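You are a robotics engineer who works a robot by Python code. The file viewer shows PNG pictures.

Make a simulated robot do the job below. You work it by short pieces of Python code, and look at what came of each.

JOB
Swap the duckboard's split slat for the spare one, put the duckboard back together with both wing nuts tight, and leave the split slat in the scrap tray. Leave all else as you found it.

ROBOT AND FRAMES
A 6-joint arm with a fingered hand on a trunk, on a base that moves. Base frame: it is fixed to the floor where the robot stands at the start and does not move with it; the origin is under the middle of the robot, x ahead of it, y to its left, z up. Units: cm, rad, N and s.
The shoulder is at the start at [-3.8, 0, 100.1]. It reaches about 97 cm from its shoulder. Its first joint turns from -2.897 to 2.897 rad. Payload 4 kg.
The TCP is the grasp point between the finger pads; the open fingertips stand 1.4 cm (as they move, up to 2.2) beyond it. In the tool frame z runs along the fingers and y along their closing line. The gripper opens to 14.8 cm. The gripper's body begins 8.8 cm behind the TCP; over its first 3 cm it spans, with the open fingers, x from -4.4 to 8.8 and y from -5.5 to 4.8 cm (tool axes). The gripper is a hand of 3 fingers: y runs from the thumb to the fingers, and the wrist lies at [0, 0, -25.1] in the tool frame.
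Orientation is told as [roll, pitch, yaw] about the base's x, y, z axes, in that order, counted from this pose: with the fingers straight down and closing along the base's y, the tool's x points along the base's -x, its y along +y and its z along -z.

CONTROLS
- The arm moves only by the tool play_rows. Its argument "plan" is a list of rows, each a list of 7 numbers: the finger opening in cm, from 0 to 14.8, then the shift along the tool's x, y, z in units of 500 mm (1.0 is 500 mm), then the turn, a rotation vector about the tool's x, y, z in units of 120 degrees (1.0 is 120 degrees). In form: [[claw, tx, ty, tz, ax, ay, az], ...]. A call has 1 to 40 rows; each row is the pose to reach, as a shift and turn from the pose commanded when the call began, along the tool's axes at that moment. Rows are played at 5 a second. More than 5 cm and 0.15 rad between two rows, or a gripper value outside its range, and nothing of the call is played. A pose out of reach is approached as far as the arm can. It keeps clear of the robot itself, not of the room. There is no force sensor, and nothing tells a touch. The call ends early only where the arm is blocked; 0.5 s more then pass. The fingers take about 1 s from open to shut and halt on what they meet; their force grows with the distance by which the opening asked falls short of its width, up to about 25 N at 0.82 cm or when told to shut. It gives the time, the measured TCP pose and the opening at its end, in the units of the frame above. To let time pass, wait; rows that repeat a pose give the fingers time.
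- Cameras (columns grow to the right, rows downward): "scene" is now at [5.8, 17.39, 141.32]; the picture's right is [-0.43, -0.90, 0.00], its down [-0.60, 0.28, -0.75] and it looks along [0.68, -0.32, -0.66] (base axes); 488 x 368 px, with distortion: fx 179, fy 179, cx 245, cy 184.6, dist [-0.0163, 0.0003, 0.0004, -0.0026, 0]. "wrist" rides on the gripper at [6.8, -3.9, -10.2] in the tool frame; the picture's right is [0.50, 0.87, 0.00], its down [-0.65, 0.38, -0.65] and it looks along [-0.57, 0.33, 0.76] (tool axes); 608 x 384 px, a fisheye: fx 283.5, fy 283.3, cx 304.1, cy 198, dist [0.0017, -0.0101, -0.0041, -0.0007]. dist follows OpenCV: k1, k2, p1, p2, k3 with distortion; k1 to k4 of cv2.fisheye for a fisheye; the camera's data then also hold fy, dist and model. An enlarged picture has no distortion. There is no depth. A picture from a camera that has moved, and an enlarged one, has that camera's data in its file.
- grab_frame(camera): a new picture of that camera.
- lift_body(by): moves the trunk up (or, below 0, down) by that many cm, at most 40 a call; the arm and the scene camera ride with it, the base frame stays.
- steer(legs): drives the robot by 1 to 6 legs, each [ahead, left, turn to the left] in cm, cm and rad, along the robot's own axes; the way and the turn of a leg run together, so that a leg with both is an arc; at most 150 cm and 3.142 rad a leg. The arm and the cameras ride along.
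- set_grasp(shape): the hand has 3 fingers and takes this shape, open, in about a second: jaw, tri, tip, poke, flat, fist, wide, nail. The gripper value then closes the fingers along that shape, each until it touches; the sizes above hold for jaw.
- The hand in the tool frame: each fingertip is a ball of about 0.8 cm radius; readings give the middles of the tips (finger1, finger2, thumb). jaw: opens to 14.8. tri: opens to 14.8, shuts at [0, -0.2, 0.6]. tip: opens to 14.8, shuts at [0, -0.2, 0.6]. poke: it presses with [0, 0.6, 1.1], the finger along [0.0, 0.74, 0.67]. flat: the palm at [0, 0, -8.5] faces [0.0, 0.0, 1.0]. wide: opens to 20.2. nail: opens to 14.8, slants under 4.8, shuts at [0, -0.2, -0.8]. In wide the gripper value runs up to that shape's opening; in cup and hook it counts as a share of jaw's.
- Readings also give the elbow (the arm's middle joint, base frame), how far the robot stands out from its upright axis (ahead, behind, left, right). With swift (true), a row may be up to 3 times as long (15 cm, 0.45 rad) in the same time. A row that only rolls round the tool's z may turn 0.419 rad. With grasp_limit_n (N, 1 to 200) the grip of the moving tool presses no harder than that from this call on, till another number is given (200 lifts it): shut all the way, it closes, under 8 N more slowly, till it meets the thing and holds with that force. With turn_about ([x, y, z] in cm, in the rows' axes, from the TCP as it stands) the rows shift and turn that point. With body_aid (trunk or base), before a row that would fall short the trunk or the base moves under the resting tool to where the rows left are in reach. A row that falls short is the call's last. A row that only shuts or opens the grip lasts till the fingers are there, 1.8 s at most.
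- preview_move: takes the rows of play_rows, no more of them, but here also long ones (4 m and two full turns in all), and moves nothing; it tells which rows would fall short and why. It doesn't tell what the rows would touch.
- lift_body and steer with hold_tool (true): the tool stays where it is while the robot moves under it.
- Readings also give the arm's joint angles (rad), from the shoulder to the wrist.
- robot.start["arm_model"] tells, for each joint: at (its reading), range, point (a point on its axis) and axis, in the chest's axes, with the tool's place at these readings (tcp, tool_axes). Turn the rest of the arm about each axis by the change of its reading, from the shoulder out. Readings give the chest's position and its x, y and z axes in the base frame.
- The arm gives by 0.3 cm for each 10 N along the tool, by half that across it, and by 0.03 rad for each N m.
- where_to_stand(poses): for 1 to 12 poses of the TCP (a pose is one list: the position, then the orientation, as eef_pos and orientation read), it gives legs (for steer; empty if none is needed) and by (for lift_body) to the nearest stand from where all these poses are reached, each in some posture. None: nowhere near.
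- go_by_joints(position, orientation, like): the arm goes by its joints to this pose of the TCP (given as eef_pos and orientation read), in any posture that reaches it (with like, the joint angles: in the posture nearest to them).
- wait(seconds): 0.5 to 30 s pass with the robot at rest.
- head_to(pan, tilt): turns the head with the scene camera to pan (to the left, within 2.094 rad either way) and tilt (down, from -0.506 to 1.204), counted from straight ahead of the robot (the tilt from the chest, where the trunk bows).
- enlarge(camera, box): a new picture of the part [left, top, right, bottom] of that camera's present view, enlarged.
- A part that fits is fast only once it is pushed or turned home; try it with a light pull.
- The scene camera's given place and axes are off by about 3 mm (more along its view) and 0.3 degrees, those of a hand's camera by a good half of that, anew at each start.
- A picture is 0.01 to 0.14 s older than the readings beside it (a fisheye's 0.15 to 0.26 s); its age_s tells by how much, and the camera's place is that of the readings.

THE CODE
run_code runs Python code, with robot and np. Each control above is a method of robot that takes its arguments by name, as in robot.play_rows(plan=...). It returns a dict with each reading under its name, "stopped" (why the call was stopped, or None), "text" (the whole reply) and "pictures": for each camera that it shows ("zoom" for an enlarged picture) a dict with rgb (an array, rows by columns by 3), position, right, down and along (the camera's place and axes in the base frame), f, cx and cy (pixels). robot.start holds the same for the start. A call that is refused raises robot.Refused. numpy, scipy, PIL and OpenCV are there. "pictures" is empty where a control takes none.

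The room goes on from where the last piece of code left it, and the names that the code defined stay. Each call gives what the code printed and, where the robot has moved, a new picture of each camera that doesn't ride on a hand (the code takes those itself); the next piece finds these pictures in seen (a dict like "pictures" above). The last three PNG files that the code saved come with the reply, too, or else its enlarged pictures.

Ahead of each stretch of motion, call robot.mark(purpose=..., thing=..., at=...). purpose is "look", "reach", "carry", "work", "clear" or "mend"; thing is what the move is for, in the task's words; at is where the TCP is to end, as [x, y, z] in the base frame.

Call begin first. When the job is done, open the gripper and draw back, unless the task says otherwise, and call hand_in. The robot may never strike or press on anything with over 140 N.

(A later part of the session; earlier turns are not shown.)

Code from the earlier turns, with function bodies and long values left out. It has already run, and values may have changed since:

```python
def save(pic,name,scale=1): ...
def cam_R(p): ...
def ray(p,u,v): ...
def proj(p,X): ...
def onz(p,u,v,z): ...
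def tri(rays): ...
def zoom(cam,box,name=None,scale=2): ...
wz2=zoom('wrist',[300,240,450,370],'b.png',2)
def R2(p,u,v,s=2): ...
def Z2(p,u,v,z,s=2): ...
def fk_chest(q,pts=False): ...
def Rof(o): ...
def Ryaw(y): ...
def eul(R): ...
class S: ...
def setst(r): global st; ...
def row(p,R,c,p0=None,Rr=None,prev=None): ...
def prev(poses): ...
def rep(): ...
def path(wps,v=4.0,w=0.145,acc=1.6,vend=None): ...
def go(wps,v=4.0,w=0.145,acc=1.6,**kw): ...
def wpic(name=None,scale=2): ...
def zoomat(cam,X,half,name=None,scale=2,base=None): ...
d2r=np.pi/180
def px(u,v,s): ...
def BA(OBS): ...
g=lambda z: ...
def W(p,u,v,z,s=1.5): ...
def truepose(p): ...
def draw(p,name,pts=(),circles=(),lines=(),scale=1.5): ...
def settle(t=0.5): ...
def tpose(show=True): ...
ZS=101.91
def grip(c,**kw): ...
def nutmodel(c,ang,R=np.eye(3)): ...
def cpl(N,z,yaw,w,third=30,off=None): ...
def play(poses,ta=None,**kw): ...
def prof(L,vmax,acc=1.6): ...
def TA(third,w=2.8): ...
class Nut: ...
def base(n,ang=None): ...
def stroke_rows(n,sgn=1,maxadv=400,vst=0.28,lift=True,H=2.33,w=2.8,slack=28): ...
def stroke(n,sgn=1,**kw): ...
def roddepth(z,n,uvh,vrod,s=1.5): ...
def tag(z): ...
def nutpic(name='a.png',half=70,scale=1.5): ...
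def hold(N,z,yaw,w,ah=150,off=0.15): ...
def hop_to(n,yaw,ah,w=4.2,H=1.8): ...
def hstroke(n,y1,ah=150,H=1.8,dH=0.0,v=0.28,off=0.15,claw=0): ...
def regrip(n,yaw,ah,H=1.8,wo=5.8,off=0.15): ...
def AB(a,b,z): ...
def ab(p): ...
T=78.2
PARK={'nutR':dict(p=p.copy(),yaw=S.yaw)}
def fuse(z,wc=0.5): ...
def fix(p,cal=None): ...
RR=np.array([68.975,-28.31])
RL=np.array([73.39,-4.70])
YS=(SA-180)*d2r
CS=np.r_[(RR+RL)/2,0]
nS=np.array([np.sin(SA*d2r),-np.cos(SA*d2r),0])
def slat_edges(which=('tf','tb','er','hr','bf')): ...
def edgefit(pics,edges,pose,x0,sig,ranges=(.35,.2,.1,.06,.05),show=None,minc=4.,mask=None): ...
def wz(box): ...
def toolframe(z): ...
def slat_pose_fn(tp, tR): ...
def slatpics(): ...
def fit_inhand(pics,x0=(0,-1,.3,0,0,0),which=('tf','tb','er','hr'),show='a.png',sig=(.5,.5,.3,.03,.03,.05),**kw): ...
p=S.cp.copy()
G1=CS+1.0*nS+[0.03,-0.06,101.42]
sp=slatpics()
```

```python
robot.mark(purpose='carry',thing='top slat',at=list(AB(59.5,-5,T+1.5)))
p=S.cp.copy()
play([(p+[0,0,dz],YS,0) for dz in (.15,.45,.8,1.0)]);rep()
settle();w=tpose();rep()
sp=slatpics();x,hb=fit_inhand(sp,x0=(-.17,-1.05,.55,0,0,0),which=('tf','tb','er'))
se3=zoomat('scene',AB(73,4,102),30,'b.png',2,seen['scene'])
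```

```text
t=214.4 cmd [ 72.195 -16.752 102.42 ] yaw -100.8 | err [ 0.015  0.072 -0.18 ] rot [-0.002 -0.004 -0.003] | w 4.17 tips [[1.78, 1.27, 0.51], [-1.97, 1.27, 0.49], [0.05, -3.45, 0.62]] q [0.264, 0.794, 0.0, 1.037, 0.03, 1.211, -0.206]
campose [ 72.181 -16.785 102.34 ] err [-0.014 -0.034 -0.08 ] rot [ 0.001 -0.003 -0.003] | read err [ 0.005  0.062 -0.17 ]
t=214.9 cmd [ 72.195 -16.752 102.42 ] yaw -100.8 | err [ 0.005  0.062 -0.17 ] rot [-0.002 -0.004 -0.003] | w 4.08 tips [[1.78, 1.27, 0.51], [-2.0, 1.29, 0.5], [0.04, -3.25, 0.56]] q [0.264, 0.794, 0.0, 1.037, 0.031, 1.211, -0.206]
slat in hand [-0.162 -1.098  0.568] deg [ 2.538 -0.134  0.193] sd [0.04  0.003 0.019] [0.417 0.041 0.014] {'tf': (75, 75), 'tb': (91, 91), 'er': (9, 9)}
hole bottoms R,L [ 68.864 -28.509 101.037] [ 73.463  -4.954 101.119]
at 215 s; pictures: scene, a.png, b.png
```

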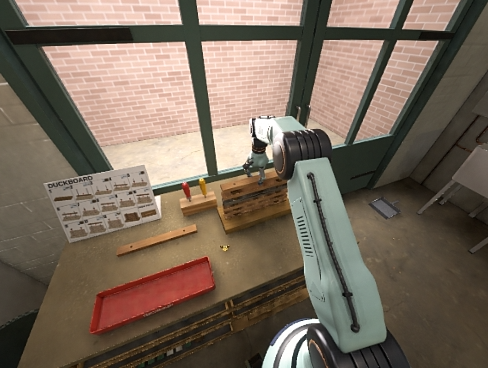

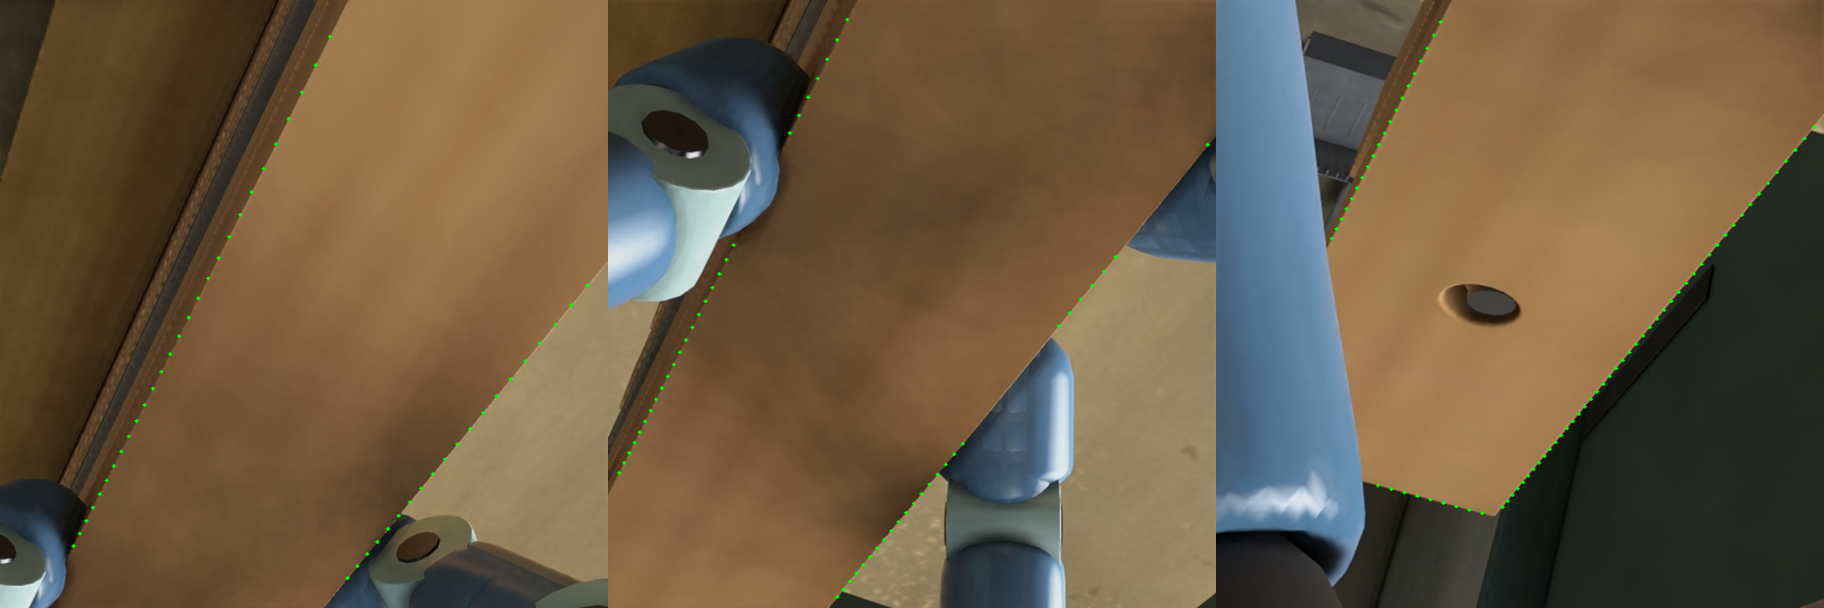

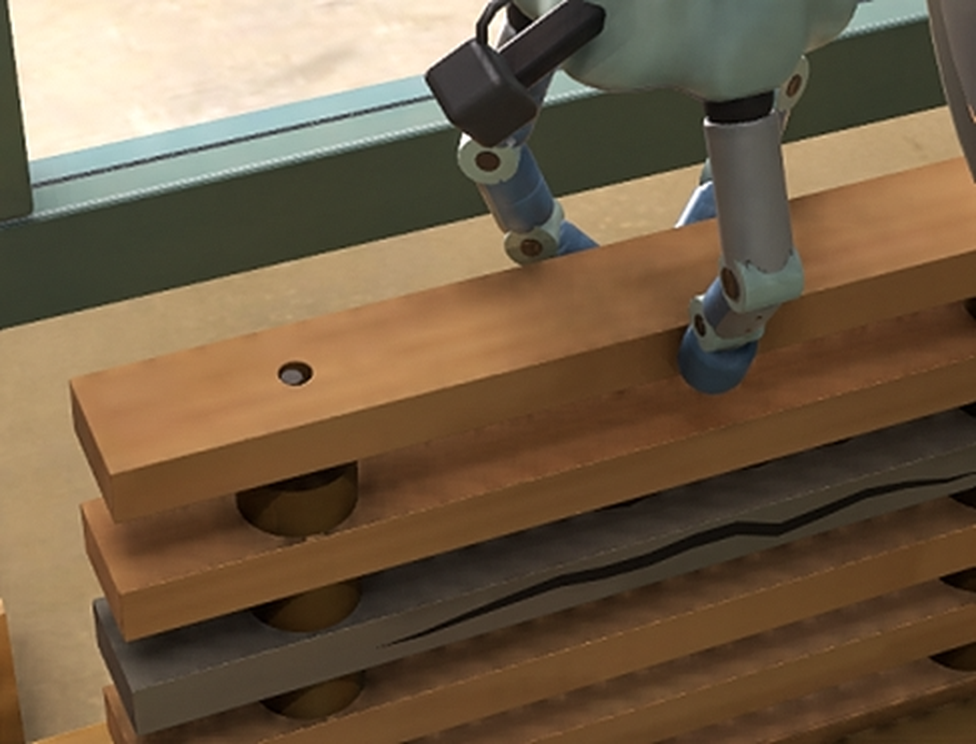

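```python
p=S.cp.copy()
play([(p+[0,0,dz],YS,0) for dz in (.3,.9,1.6,2.3,2.9,3.2)]);rep()
settle();w=tpose();rep()
sp=slatpics();x,hb=fit_inhand(sp,x0=x,which=('tf','tb','er','hr'))
se3=zoomat('scene',AB(73,4,103),30,'b.png',2,seen['scene']);save(w,'c.png',2)
```

```text
t=216.4 cmd [ 72.195 -16.752 105.62 ] yaw -100.8 | err [-0.025  0.072 -0.03 ] rot [ 0.002 -0.004 -0.002] | w 4.07 tips [[1.78, 1.27, 0.51], [-2.0, 1.29, 0.5], [0.04, -3.25, 0.56]] q [0.264, 0.768, 0.0, 0.988, 0.03, 1.285, -0.204]
campose [ 72.335 -16.72  105.758] err [0.14  0.032 0.138] rot [ 0.001 -0.003 -0.002] | read err [-0.025  0.072 -0.07 ]
t=216.9 cmd [ 72.195 -16.752 105.62 ] yaw -100.8 | err [-0.025  0.072 -0.07 ] rot [ 0.001 -0.004 -0.003] | w 4.07 tips [[1.78, 1.27, 0.51], [-2.0, 1.29, 0.5], [0.04, -3.25, 0.56]] q [0.264, 0.768, 0.0, 0.988, 0.03, 1.285, -0.204]
slat in hand [-0.208 -1.087  0.573] deg [ 2.609 -0.265 -0.081] sd [0.03  0.002 0.014] [0.303 0.029 0.011] {'tf': (79, 79), 'tb': (88, 88), 'er': (10, 10), 'hr': (24, 28)}
hole bottoms R,L [ 69.007 -28.531 104.321] [ 73.485  -4.953 104.462]
at 217 s; pictures: scene, a.png, b.png, c.png
```

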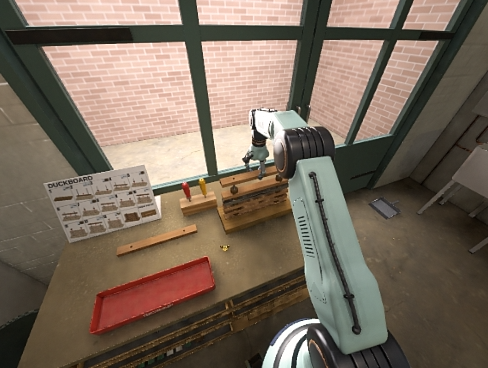

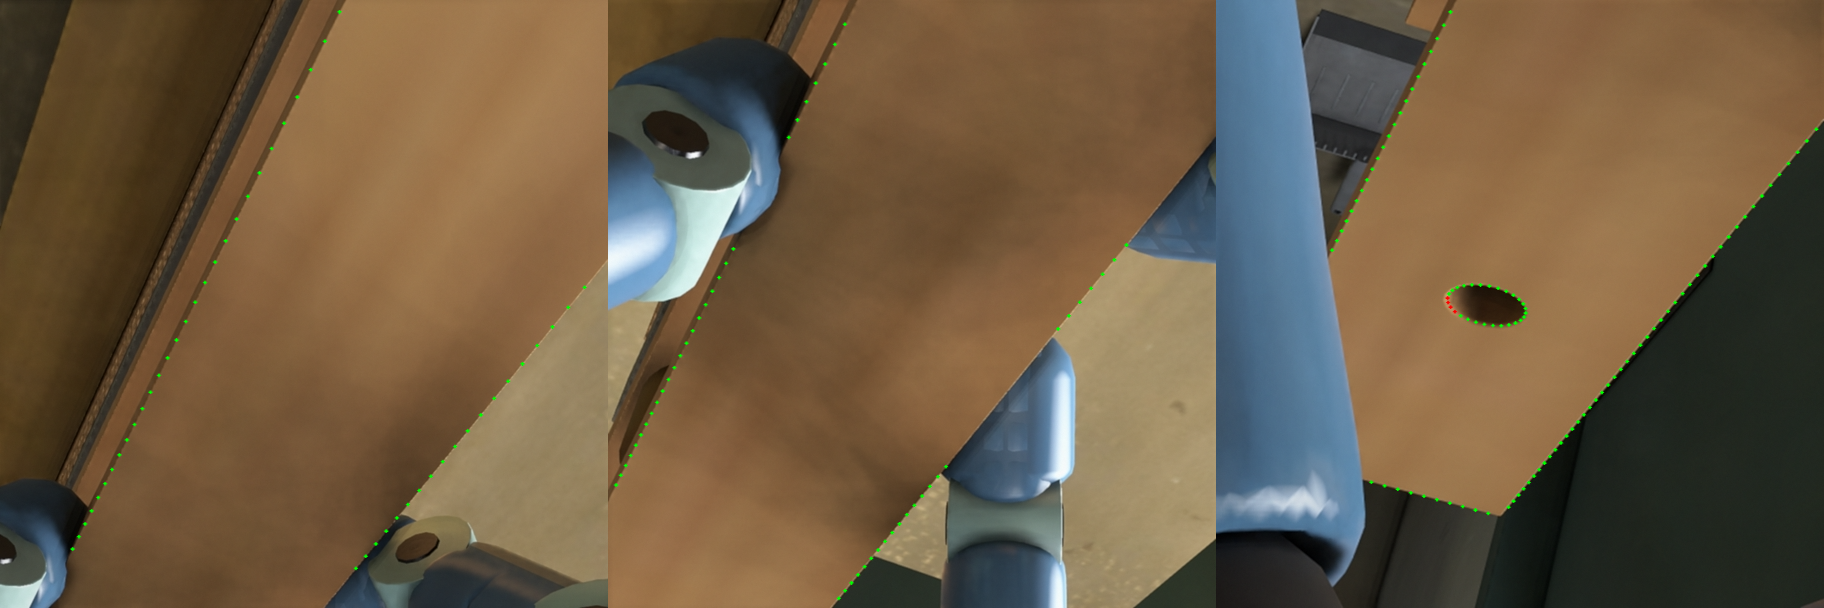

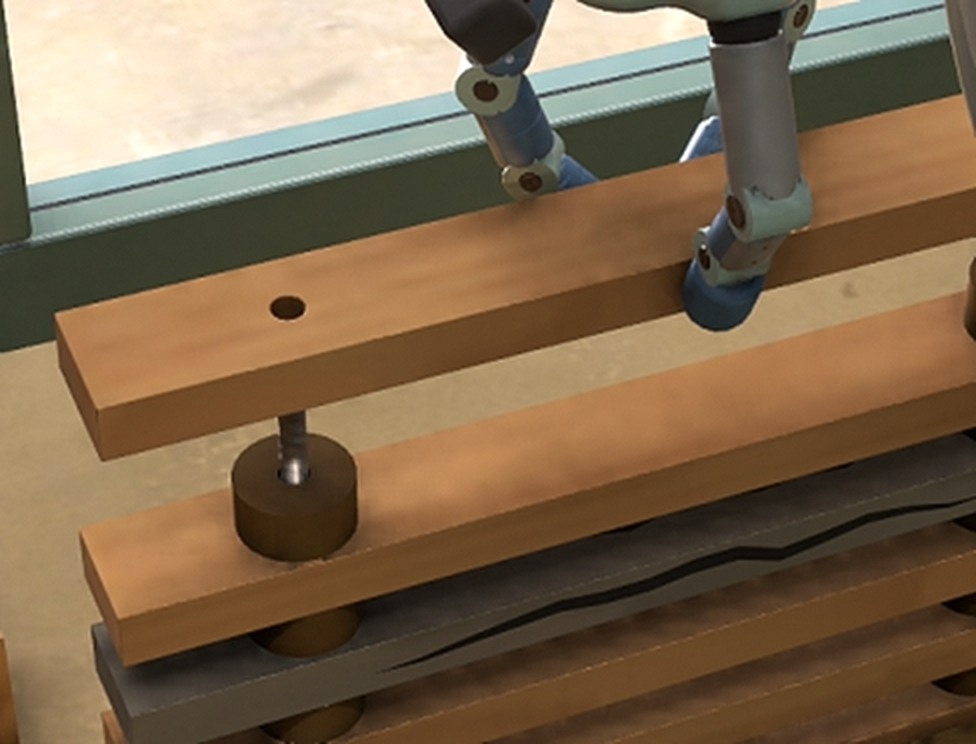

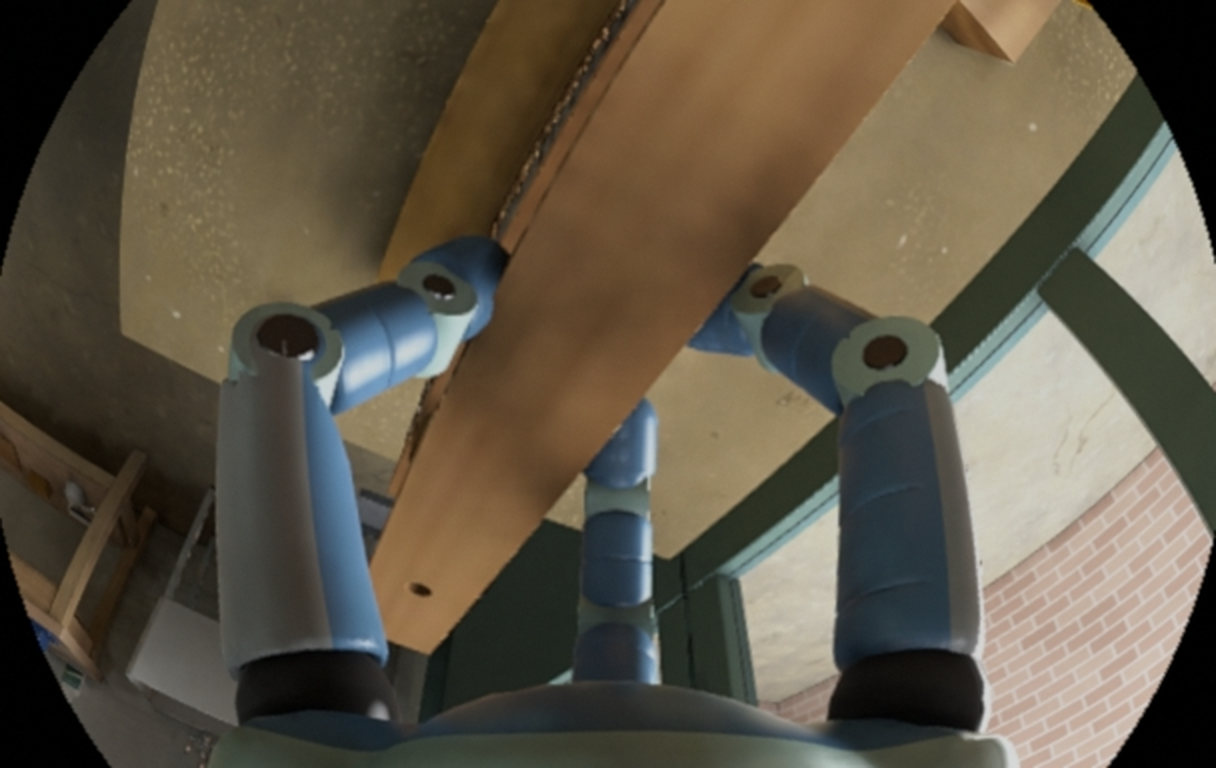

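```python
robot.mark(purpose='carry',thing='top slat',at=list(AB(59.5,-5,T+1.4)))
P=path([(AB(70,-3.3,106.3),YS,0),(AB(61.5,-4.6,102),YS,0),(AB(59.5,-5,90),YS,0),(AB(59.5,-5,T+3.2),YS,0)],v=3.0,acc=2.5)
P+=[(AB(59.5,-5,z),YS,0) for z in (80.6,80.0,79.7,79.6)]
play(P);rep();settle();w=tpose();rep()
sp=slatpics();x,hb=fit_inhand(sp,x0=x,which=('tf','tb','er','hr'))
```

```text
t=221.1 cmd [ 57.473 -16.191  79.6  ] yaw -100.8 | err [ 0.097 -0.159 -0.2  ] rot [ 0.001 -0.004 -0.003] | w 4.07 tips [[1.67, 1.29, 0.42], [-2.0, 1.29, 0.5], [0.04, -3.25, 0.56]] q [0.349, 0.86, 0.0, 1.721, 0.082, 0.464, -0.353]
campose [ 57.547 -16.252  79.646] err [ 0.074 -0.061  0.046] rot [ 0.002 -0.004 -0.001] | read err [ 0.097 -0.159 -0.2  ]
t=221.6 cmd [ 57.473 -16.191  79.6  ] yaw -100.8 | err [ 0.097 -0.159 -0.2  ] rot [ 0.001 -0.004 -0.003] | w 4.07 tips [[1.67, 1.29, 0.42], [-2.0, 1.29, 0.5], [0.04, -3.25, 0.56]] q [0.349, 0.86, 0.0, 1.721, 0.082, 0.464, -0.353]
slat in hand [-0.251 -1.089  0.588] deg [ 3.416 -0.132  0.29 ] sd [0.028 0.002 0.013] [0.294 0.027 0.011] {'tf': (78, 78), 'tb': (85, 90), 'er': (10, 10), 'hr': (28, 28)}
hole bottoms R,L [ 54.201 -28.055  78.291] [58.812 -4.503 78.392]
at 222 s; pictures: scene, a.png
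```

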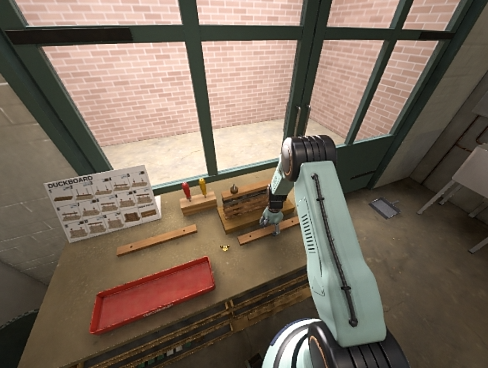

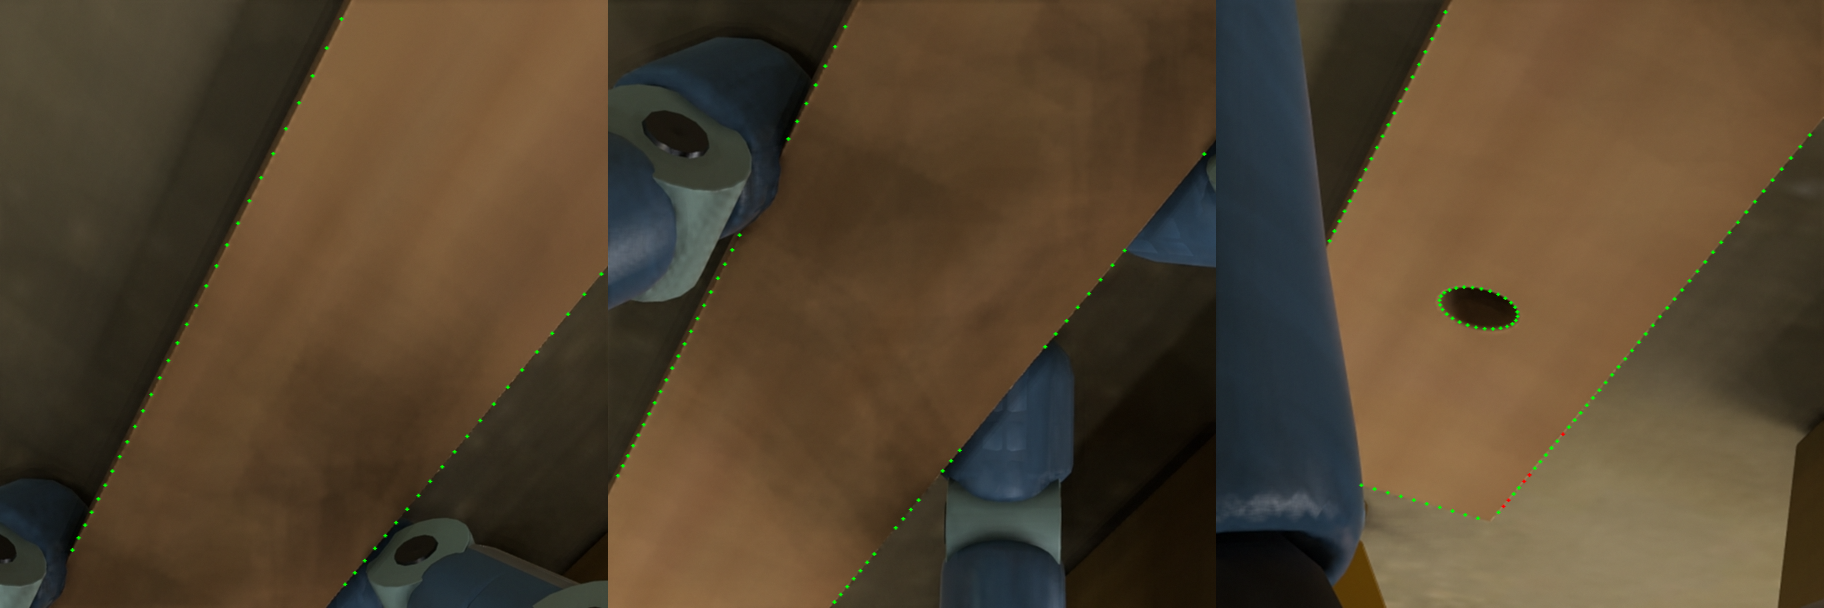

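```python
robot.mark(purpose='clear',thing='top slat',at=list(AB(59.5,-5,79.4)))
p=AB(59.5,-5,79.4)
play([(p,YS,0),(p,YS,7.0)]);rep();settle();w=tpose();rep()
sp=slatpics();x,hb=fit_inhand(sp,x0=(-.25,-1.05,.62,0,0,0),which=('tf','tb','er','hr'))
PARK['slat1']=dict(p=p.copy(),yaw=YS,x=x.copy(),hb=hb)
```

```text
t=224.0 cmd [ 57.473 -16.191  79.4  ] yaw -100.8 | err [ 0.127 -0.129 -0.03 ] rot [ 0.001 -0.007 -0.001] | w 7.06 tips [[3.6, 2.11, 0.59], [-3.8, 2.2, 0.66], [0.01, -4.26, 0.6]] q [0.349, 0.86, 0.0, 1.723, 0.086, 0.459, -0.356]
campose [ 57.493 -16.272  79.498] err [ 0.02  -0.081  0.098] rot [-0.    -0.007 -0.002] | read err [ 0.117 -0.129 -0.03 ]
t=224.5 cmd [ 57.473 -16.191  79.4  ] yaw -100.8 | err [ 0.117 -0.129 -0.03 ] rot [ 0.001 -0.007 -0.001] | w 7.03 tips [[3.6, 2.11, 0.59], [-3.69, 2.13, 0.56], [0.01, -4.26, 0.6]] q [0.349, 0.86, 0.0, 1.723, 0.086, 0.459, -0.356]
slat in hand [-0.265 -0.971  0.444] deg [-0.421  0.071  0.276] sd [0.026 0.003 0.013] [0.229 0.023 0.01 ] {'tf': (99, 99), 'tb': (108, 108), 'er': (12, 12), 'hr': (28, 28)}
hole bottoms R,L [ 54.164 -28.086  78.022] [58.78  -4.534 78.014]
at 224 s; pictures: scene, a.png
```

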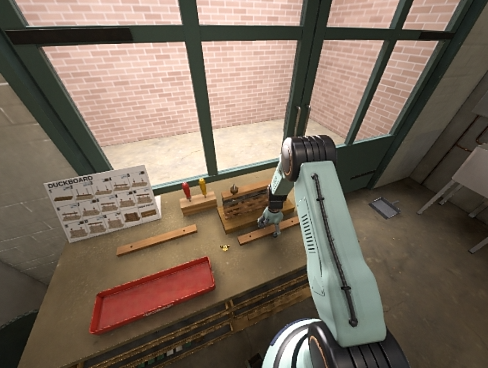

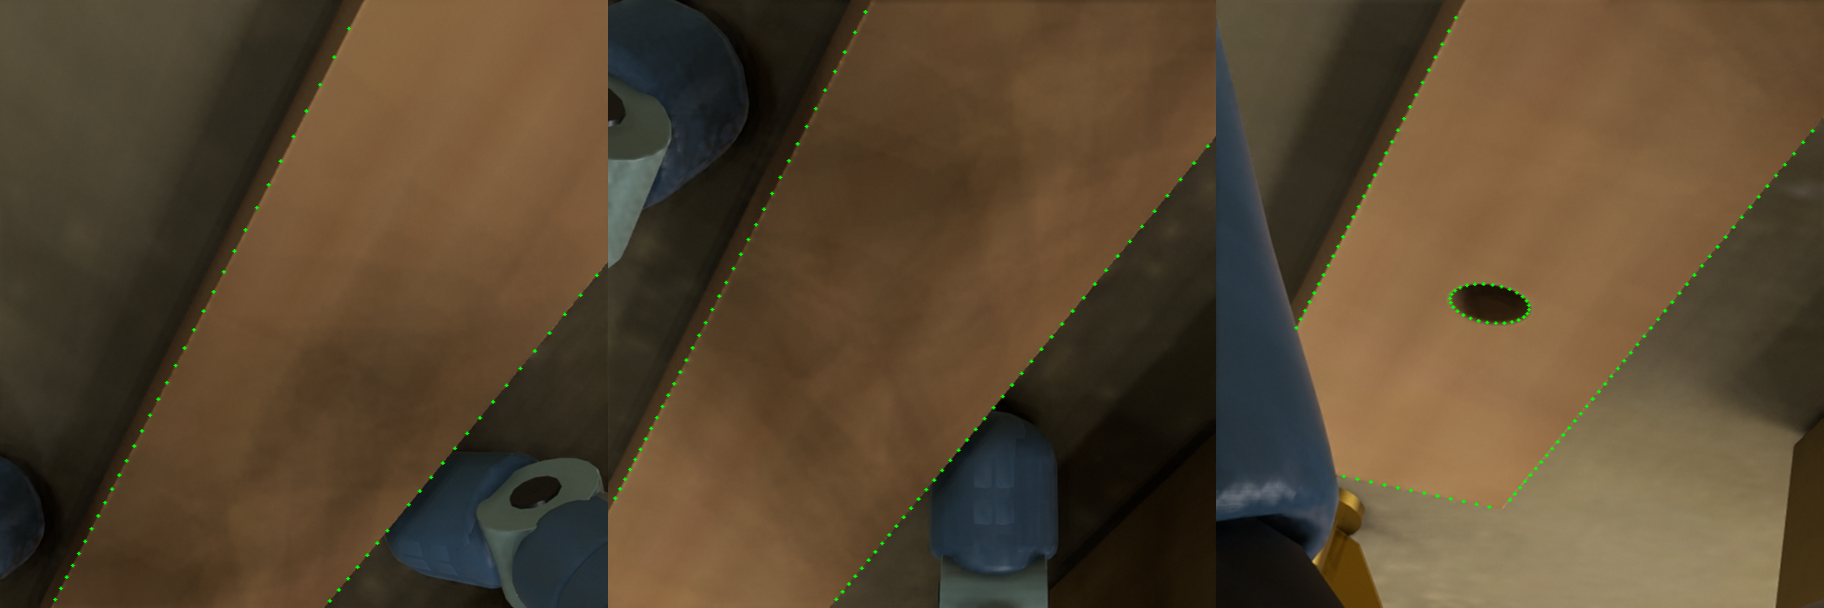

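```python
st1=zoomat('scene',AB(50,42,80),75,'a.png',2,seen['scene'])
print('spacer',np.linalg.norm(W(se3,232,478,100.1,2)-W(se3,357,466,100.1,2)),W(se3,294,472,100.1,2))
for k,z in (('a',se3),): print(W(se3,288,307,106.3,2))
```

```text
spacer 3.5883283763390046 [ 73.543  -4.858 100.1  ]
[ 73.397  -4.874 106.3  ]
at 224 s; pictures: a.png
```

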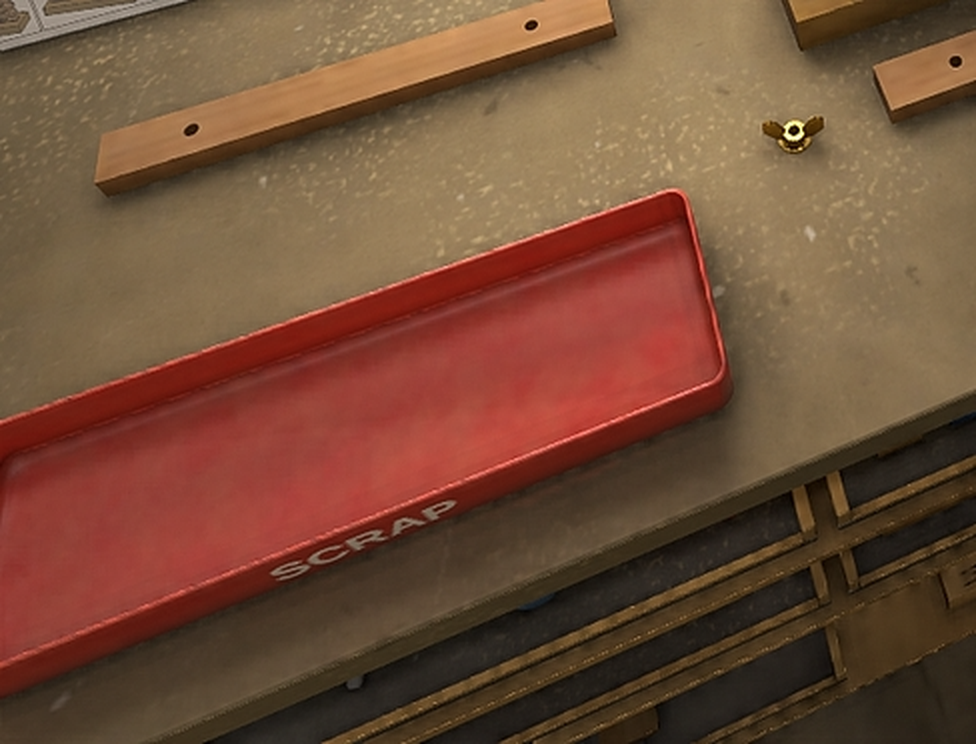

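```python
for a,b in (((682,190),(722,378)),((725,372),(992,244))):
    Xt,e=tri([ray(fix(st1),*px(*a,2)),ray(fix(wz2),*px(*b,2))]);print(Xt,ab(Xt),e)
print('nutL park',ab(W(st1,794,131,T+1.1,2)),'table edge',ab(W(st1,976,386,T,2)),ab(W(st1,160,738,T,2)))
LV=[ZS-3.8*k for k in range(6)];print(LV)   # slat tops
robot.mark(purpose='reach',thing='right upper spacer',at=[*RR,LV[1]+1.55])
pe=np.array([RR[0]+.03,RR[1]-.08,LV[1]+1.55])
go([(AB(59.5,-5,84),YS,7.0),(AB(60,-8,99),YS,6.5),(AB(66,-12.5,106.3),YS,6),(pe+[0,0,5.8],YS,5.8),(pe,YS,5.6)],v=3.5)
settle();w=tpose();zf1=nutpic('a.png',90)
```

```text
[59.267 17.424 82.909] [54.888 28.346] [0.0, 0.0]
[47.637 19.865 82.578] [43.006 28.537] [0.03, 0.03]
nutL park [58.228 19.8  ] table edge [37.997 14.228] [38.481 60.166]
[101.91, 98.11, 94.31, 90.50999999999999, 86.71, 82.91]
t=227.9 cmd [ 69.005 -28.39   99.66 ] yaw -100.8 | err [ 0.095  0.02  -0.06 ] rot [ 0.001 -0.003 -0.002] | w 5.76 tips [[3.08, 1.87, 0.54], [-3.15, 1.84, 0.55], [0.0, -3.6, 0.56]] q [0.442, 0.922, 0.0, 0.876, 0.047, 1.251, -0.389]
campose [ 69.171 -28.513  99.684] err [ 0.166 -0.123  0.024] rot [ 0.001 -0.004 -0.002] | read err [ 0.085  0.04  -0.06 ]
at 228 s; pictures: scene, a.png
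```

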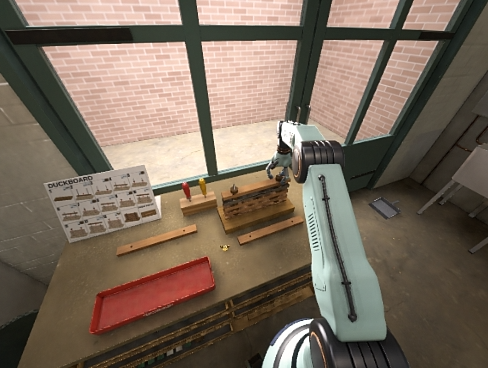

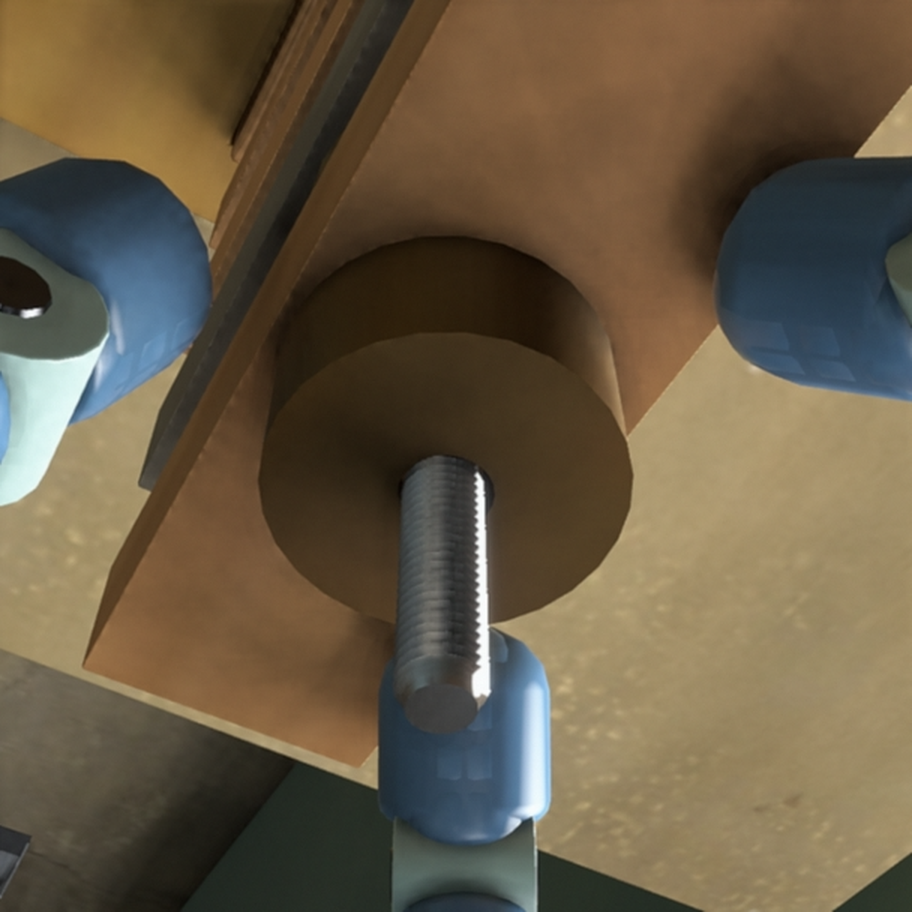

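```python
SPR,SPH,SPHOLE=1.8,2.0,0.46
def circ(r,z,a0=0,a1=360,n=48):
    th=np.linspace(a0*d2r,a1*d2r,n,endpoint=False)
    return (np.stack([r*np.cos(th),r*np.sin(th),z+0*th],1),np.stack([-np.sin(th),np.cos(th),0*th],1))
def spacer_edges(hole=True):
    E={'top':circ(SPR*.995,0,n=72),'bot':circ(SPR*.995,-SPH,-95,35,26)}
    if hole: E['h']=circ(SPHOLE,0,n=24)
    return E
def fit_spacer(z,x0=(0,0,.45,0,0),show='a.png',hole=True,sig=(.4,.4,.3,.05,.05)):
    tp,tR=toolframe(z);f6=slat_pose_fn(tp,tR);fn=lambda x:f6(np.r_[x,0])
    x,sd,info=edgefit([z],spacer_edges(hole),fn,x0,sig,show=show,minc=1.5,ranges=(.3,.2,.1,.06,.05));p0,Rm=fn(x)
    hb=p0+Rm@np.array([0,0,-SPH]);print('spacer in hand',x[:3],'deg',np.degrees(x[3:]),'sd',sd[:3],np.degrees(sd[3:]),info,'bottom',hb,'in tool',tR.T@(hb-tp));return x,hb
x,hb=fit_spacer(zf1,hole=False)
def intool(z,u,v,zw,s=1.5):
    tp,tR=toolframe(z);Xw=W(z,u,v,zw,s);return Xw,tR.T@(Xw-tp)
print(intool(zf1,440,707,102.84))
```

```text
spacer in hand [-0.117 -0.138  0.23 ] deg [0.506 1.811] sd [0.011 0.008 0.018] [0.267 0.213] {'top': (62, 69), 'bot': (25, 26)} bottom [ 68.941 -28.604  97.903] in tool [-0.18  -0.12   1.768]
(array([ 68.857, -28.409, 102.84 ]), array([ 0.002, -0.226, -3.169]))
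at 228 s; pictures: a.png
```

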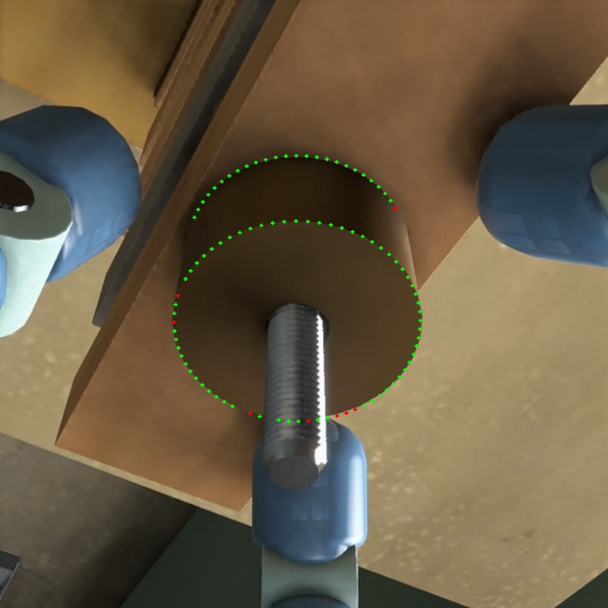

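```python
tp,tR=toolframe(zf1);print(tp)
for R_,H_ in ((1.8,2.0),(1.8,1.9),(1.75,1.9),(1.75,2.0),(1.8,1.8),(1.75,1.8)):
    SPR,SPH=R_,H_;print(R_,H_,end=' ');x,hb=fit_spacer(zf1,hole=False,show=None)
zs_=wz([170,110,440,384])
for th_ in (1.8,1.9,2.0):
    STH=th_
    fn=slat_pose_fn(tp,tR);x,sd,info=edgefit([zs_],slat_edges(('tf','tb','er','bf')),fn,(12-.1,-.15,-1.55,0,0,0),(.5,.5,.3,.01,.01,.05),show='a.png',ranges=(.2,.1,.06,.05));print(th_,x[:3],np.degrees(x[3:]),info,fn(x)[0])
```

```text
[ 69.088 -28.451  99.672]
1.8 2.0 spacer in hand [-0.117 -0.138  0.23 ] deg [0.506 1.811] sd [0.011 0.008 0.018] [0.267 0.213] {'top': (62, 69), 'bot': (25, 26)} bottom [ 68.941 -28.604  97.903] in tool [-0.18  -0.12   1.768]
1.8 1.9 spacer in hand [-0.079 -0.16   0.28 ] deg [0.091 0.979] sd [0.008 0.005 0.013] [0.204 0.169] {'top': (69, 71), 'bot': (25, 25)} bottom [ 68.918 -28.531  98.051] in tool [-0.112 -0.157  1.62 ]
1.75 1.9 spacer in hand [ 0.091 -0.254  0.532] deg [0.308 1.425] sd [0.01  0.006 0.016] [0.23  0.205] {'top': (69, 71), 'bot': (25, 25)} bottom [ 68.861 -28.361  98.304] in tool [ 0.044 -0.244  1.367]
1.75 2.0 spacer in hand [ 0.049 -0.23   0.472] deg [0.892 2.116] sd [0.012 0.008 0.019] [0.286 0.231] {'top': (51, 70), 'bot': (17, 26)} bottom [ 68.893 -28.438  98.144] in tool [-0.025 -0.199  1.527]
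1.8 1.8 spacer in hand [-0.035 -0.185  0.341] deg [-0.421  0.144] sd [0.005 0.004 0.009] [0.162 0.134] {'top': (67, 71), 'bot': (24, 25)} bottom [ 68.891 -28.452  98.212] in tool [-0.039 -0.198  1.459]
1.75 1.8 spacer in hand [ 0.131 -0.276  0.586] deg [-0.165  0.55 ] sd [0.006 0.004 0.01 ] [0.18  0.147] {'top': (68, 71), 'bot': (25, 25)} bottom [ 68.837 -28.286  98.457] in tool [ 0.114 -0.281  1.214]
1.8 [11.705 -0.114 -1.485] [-1.219 -0.053  0.185] {'tf': (27, 31), 'tb': (15, 20), 'er': (18, 19), 'bf': (31, 31)} [ 71.182 -16.933  98.202]
1.9 [11.677 -0.1   -1.528] [-0.772  0.     0.212] {'tf': (28, 31), 'tb': (15, 20), 'er': (19, 19), 'bf': (30, 30)} [ 71.19  -16.963  98.159]
2.0 [11.668 -0.099 -1.567] [-0.384  0.097  0.202] {'tf': (28, 31), 'tb': (15, 19), 'er': (19, 19), 'bf': (30, 30)} [ 71.19  -16.972  98.12 ]
at 228 s; pictures: a.png
```

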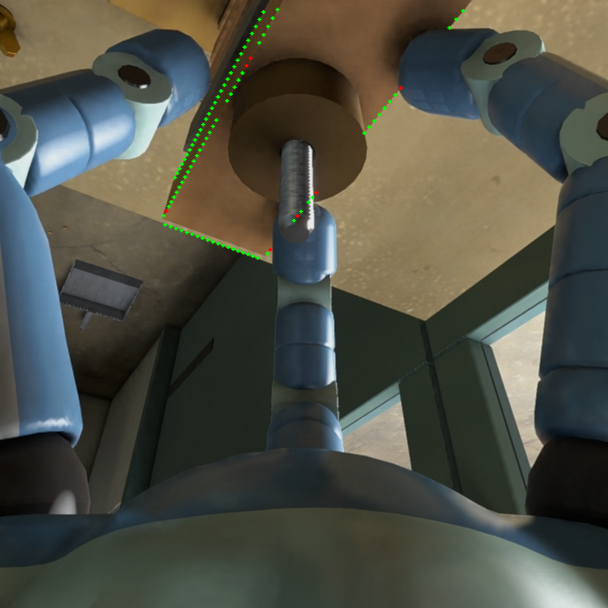

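```python
SPR,SPH,STH=1.8,1.8,2.0;T=78.0
robot.mark(purpose='carry',thing='right upper spacer',at=list(AB(51,-30,T+1.55)))
p=S.cp+S.cR@np.array([-0.03,-0.18,0.03])
play([(p,YS,4.6),(p,YS,0)],grasp_limit_n=4);rep()
play([(p+[0,0,dz],YS,0) for dz in (.2,.8,1.8,3,4.2,5.3,5.9,6.1)]);rep()
settle();w=tpose();rep();zf2=nutpic('b.png',90);x,hb=fit_spacer(zf2,x0=(0,0,.35,0,0))
PR=p.copy()
```

```text
t=230.1 cmd [ 68.823 -28.386  99.63 ] yaw -100.8 | err [ 0.107  0.166 -0.17 ] rot [ 0.001 -0.005 -0.003] | w 2.77 tips [[1.83, 1.04, 0.45], [-1.65, 0.91, 0.57], [-0.01, -2.02, 0.41]] q [0.443, 0.911, 0.0, 0.897, 0.049, 1.241, -0.391]
t=231.9 cmd [ 68.823 -28.386 105.73 ] yaw -100.8 | err [-0.003 -0.094 -0.04 ] rot [ 0.001 -0.005 -0.003] | w 2.77 tips [[1.83, 1.04, 0.45], [-1.65, 0.91, 0.57], [-0.01, -2.02, 0.41]] q [0.449, 0.873, 0.0, 0.799, 0.047, 1.379, -0.389]
campose [ 68.888 -28.366 105.663] err [ 0.066  0.02  -0.067] rot [ 0.002 -0.002 -0.002] | read err [-0.003 -0.084 -0.06 ]
t=232.4 cmd [ 68.823 -28.386 105.73 ] yaw -100.8 | err [-0.003 -0.084 -0.06 ] rot [ 0.001 -0.005 -0.003] | w 2.77 tips [[1.83, 1.04, 0.45], [-1.65, 0.91, 0.57], [-0.01, -2.02, 0.41]] q [0.449, 0.873, 0.0, 0.798, 0.047, 1.379, -0.389]
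spacer in hand [0.059 0.051 0.352] deg [-0.222  0.155] sd [0.006 0.004 0.01 ] [0.199 0.168] {'top': (47, 47), 'bot': (18, 18), 'h': (21, 24)} bottom [ 68.91  -28.33  104.248] in tool [0.054 0.044 1.448]
at 232 s; pictures: scene, b.png, a.png
```

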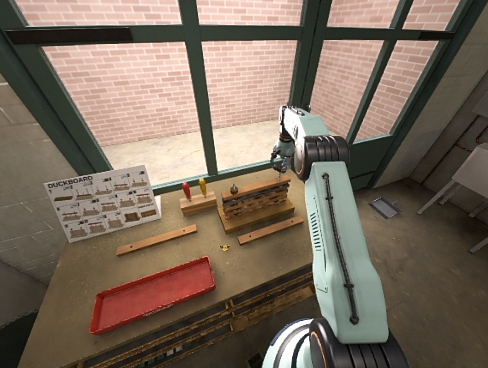

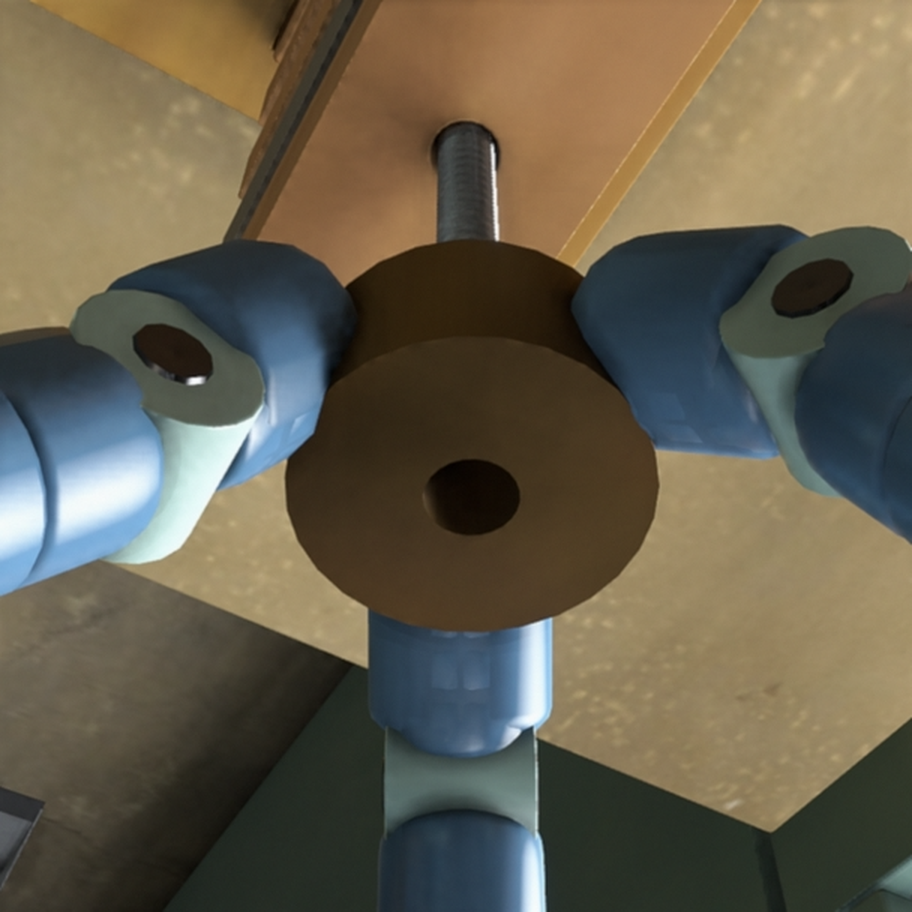

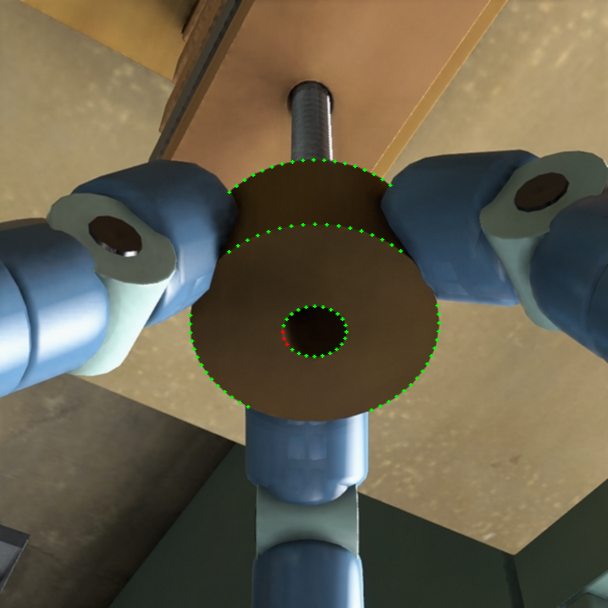

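```python
def to_table(a,b,zend,yaw=None,claw=0,v=3.5,via_a=62):
    yaw=S.yaw if yaw is None else yaw
    a0,b0=ab(S.cp);z0=S.cp[2];y0=S.yaw
    wps=[(AB(a0-3,b0+.12*(b-b0),z0+.6),y0+.1*(yaw-y0),claw),(AB(min(via_a,a+.45*(a0-a)),b0+.7*(b-b0),100.5),y0+.55*(yaw-y0),claw),(AB(a,b,88),y0+.95*(yaw-y0),claw),(AB(a,b,zend+1.7),yaw,claw)]
    return path(wps,v=v,acc=2.2)+[(AB(a,b,zend+dz),yaw,claw) for dz in (.9,.3,.03,0)]
def to_stack(pe,zh,yaw,c0,c1,v=3.5,down=True):
    a0,b0=ab(S.cp);a,b=ab(pe);y0=S.yaw
    wps=[(AB(a0,b0,S.cp[2]+4.5),y0,c0),(AB(min(61,a0+.4*(a-a0)),b0+.35*(b-b0),99),y0+.45*(yaw-y0),(c0+c1)/2),(AB(a-6,b0+.85*(b-b0),zh+.7),y0+.9*(yaw-y0),c1),(np.r_[pe[:2],zh],yaw,c1)]
    if down: wps.append((pe,yaw,c1))
    return path(wps,v=v,acc=2.0)
P=to_table(51,-30,79.5);P.append((P[-1][0],YS,5.0));play(P);rep()
settle();w=tpose();zf3=nutpic('b.png',90);x,hb=fit_spacer(zf3,x0=(0,0,.3,0,0),show=None)
PARK['sp1R']=dict(p=S.cp.copy(),yaw=YS,x=x.copy(),hb=hb)
pe=np.array([RL[0]+.05,RL[1]-.05,LV[1]+1.6])
robot.mark(purpose='reach',thing='left upper spacer',at=list(pe))
play(to_stack(pe,105.4,YS,5.0,5.6));rep()
settle();w=tpose();zf4=nutpic('c.png',90);x,hb=fit_spacer(zf4,x0=(0,0,.3,0,0),hole=False)
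```

```text
t=237.9 cmd [ 44.387 -39.126  79.5  ] yaw -100.8 | err [ 0.003 -0.034 -0.11 ] rot [ 0.001 -0.005 -0.003] | w 5.0 tips [[2.58, 1.47, 0.53], [-2.57, 1.5, 0.49], [0.01, -3.17, 0.53]] q [0.824, 0.977, 0.0, 1.492, 0.134, 0.609, -0.866]
campose [ 44.428 -39.24   79.502] err [ 0.041 -0.114  0.002] rot [-0.001 -0.003 -0.002] | read err [ 0.083 -0.164  0.1  ]
spacer in hand [0.082 0.021 0.325] deg [-0.218  0.21 ] sd [0.005 0.004 0.009] [0.153 0.13 ] {'top': (70, 70), 'bot': (25, 26), 'h': (21, 24)} bottom [ 44.438 -39.112  78.026] in tool [0.076 0.014 1.475]
t=242.9 cmd [73.44 -4.75 99.71] yaw -100.8 | err [-0.05  0.13 -0.01] rot [ 0.001 -0.007 -0.003] | w 5.45 tips [[3.1, 1.8, 0.58], [-3.19, 1.73, 0.6], [0.01, -3.54, 0.6]] q [0.072, 0.745, 0.0, 1.203, 0.01, 1.089, -0.009]
campose [73.492 -4.689 99.811] err [0.052 0.061 0.101] rot [ 0.001 -0.008 -0.002] | read err [-0.04  0.14 -0.02]
spacer in hand [-0.121  0.051  0.288] deg [-0.704  0.149] sd [0.005 0.004 0.009] [0.154 0.136] {'top': (66, 70), 'bot': (26, 26)} bottom [73.48  -4.847 98.248] in tool [-0.125  0.029  1.512]
at 243 s; pictures: scene, b.png, c.png, a.png
```

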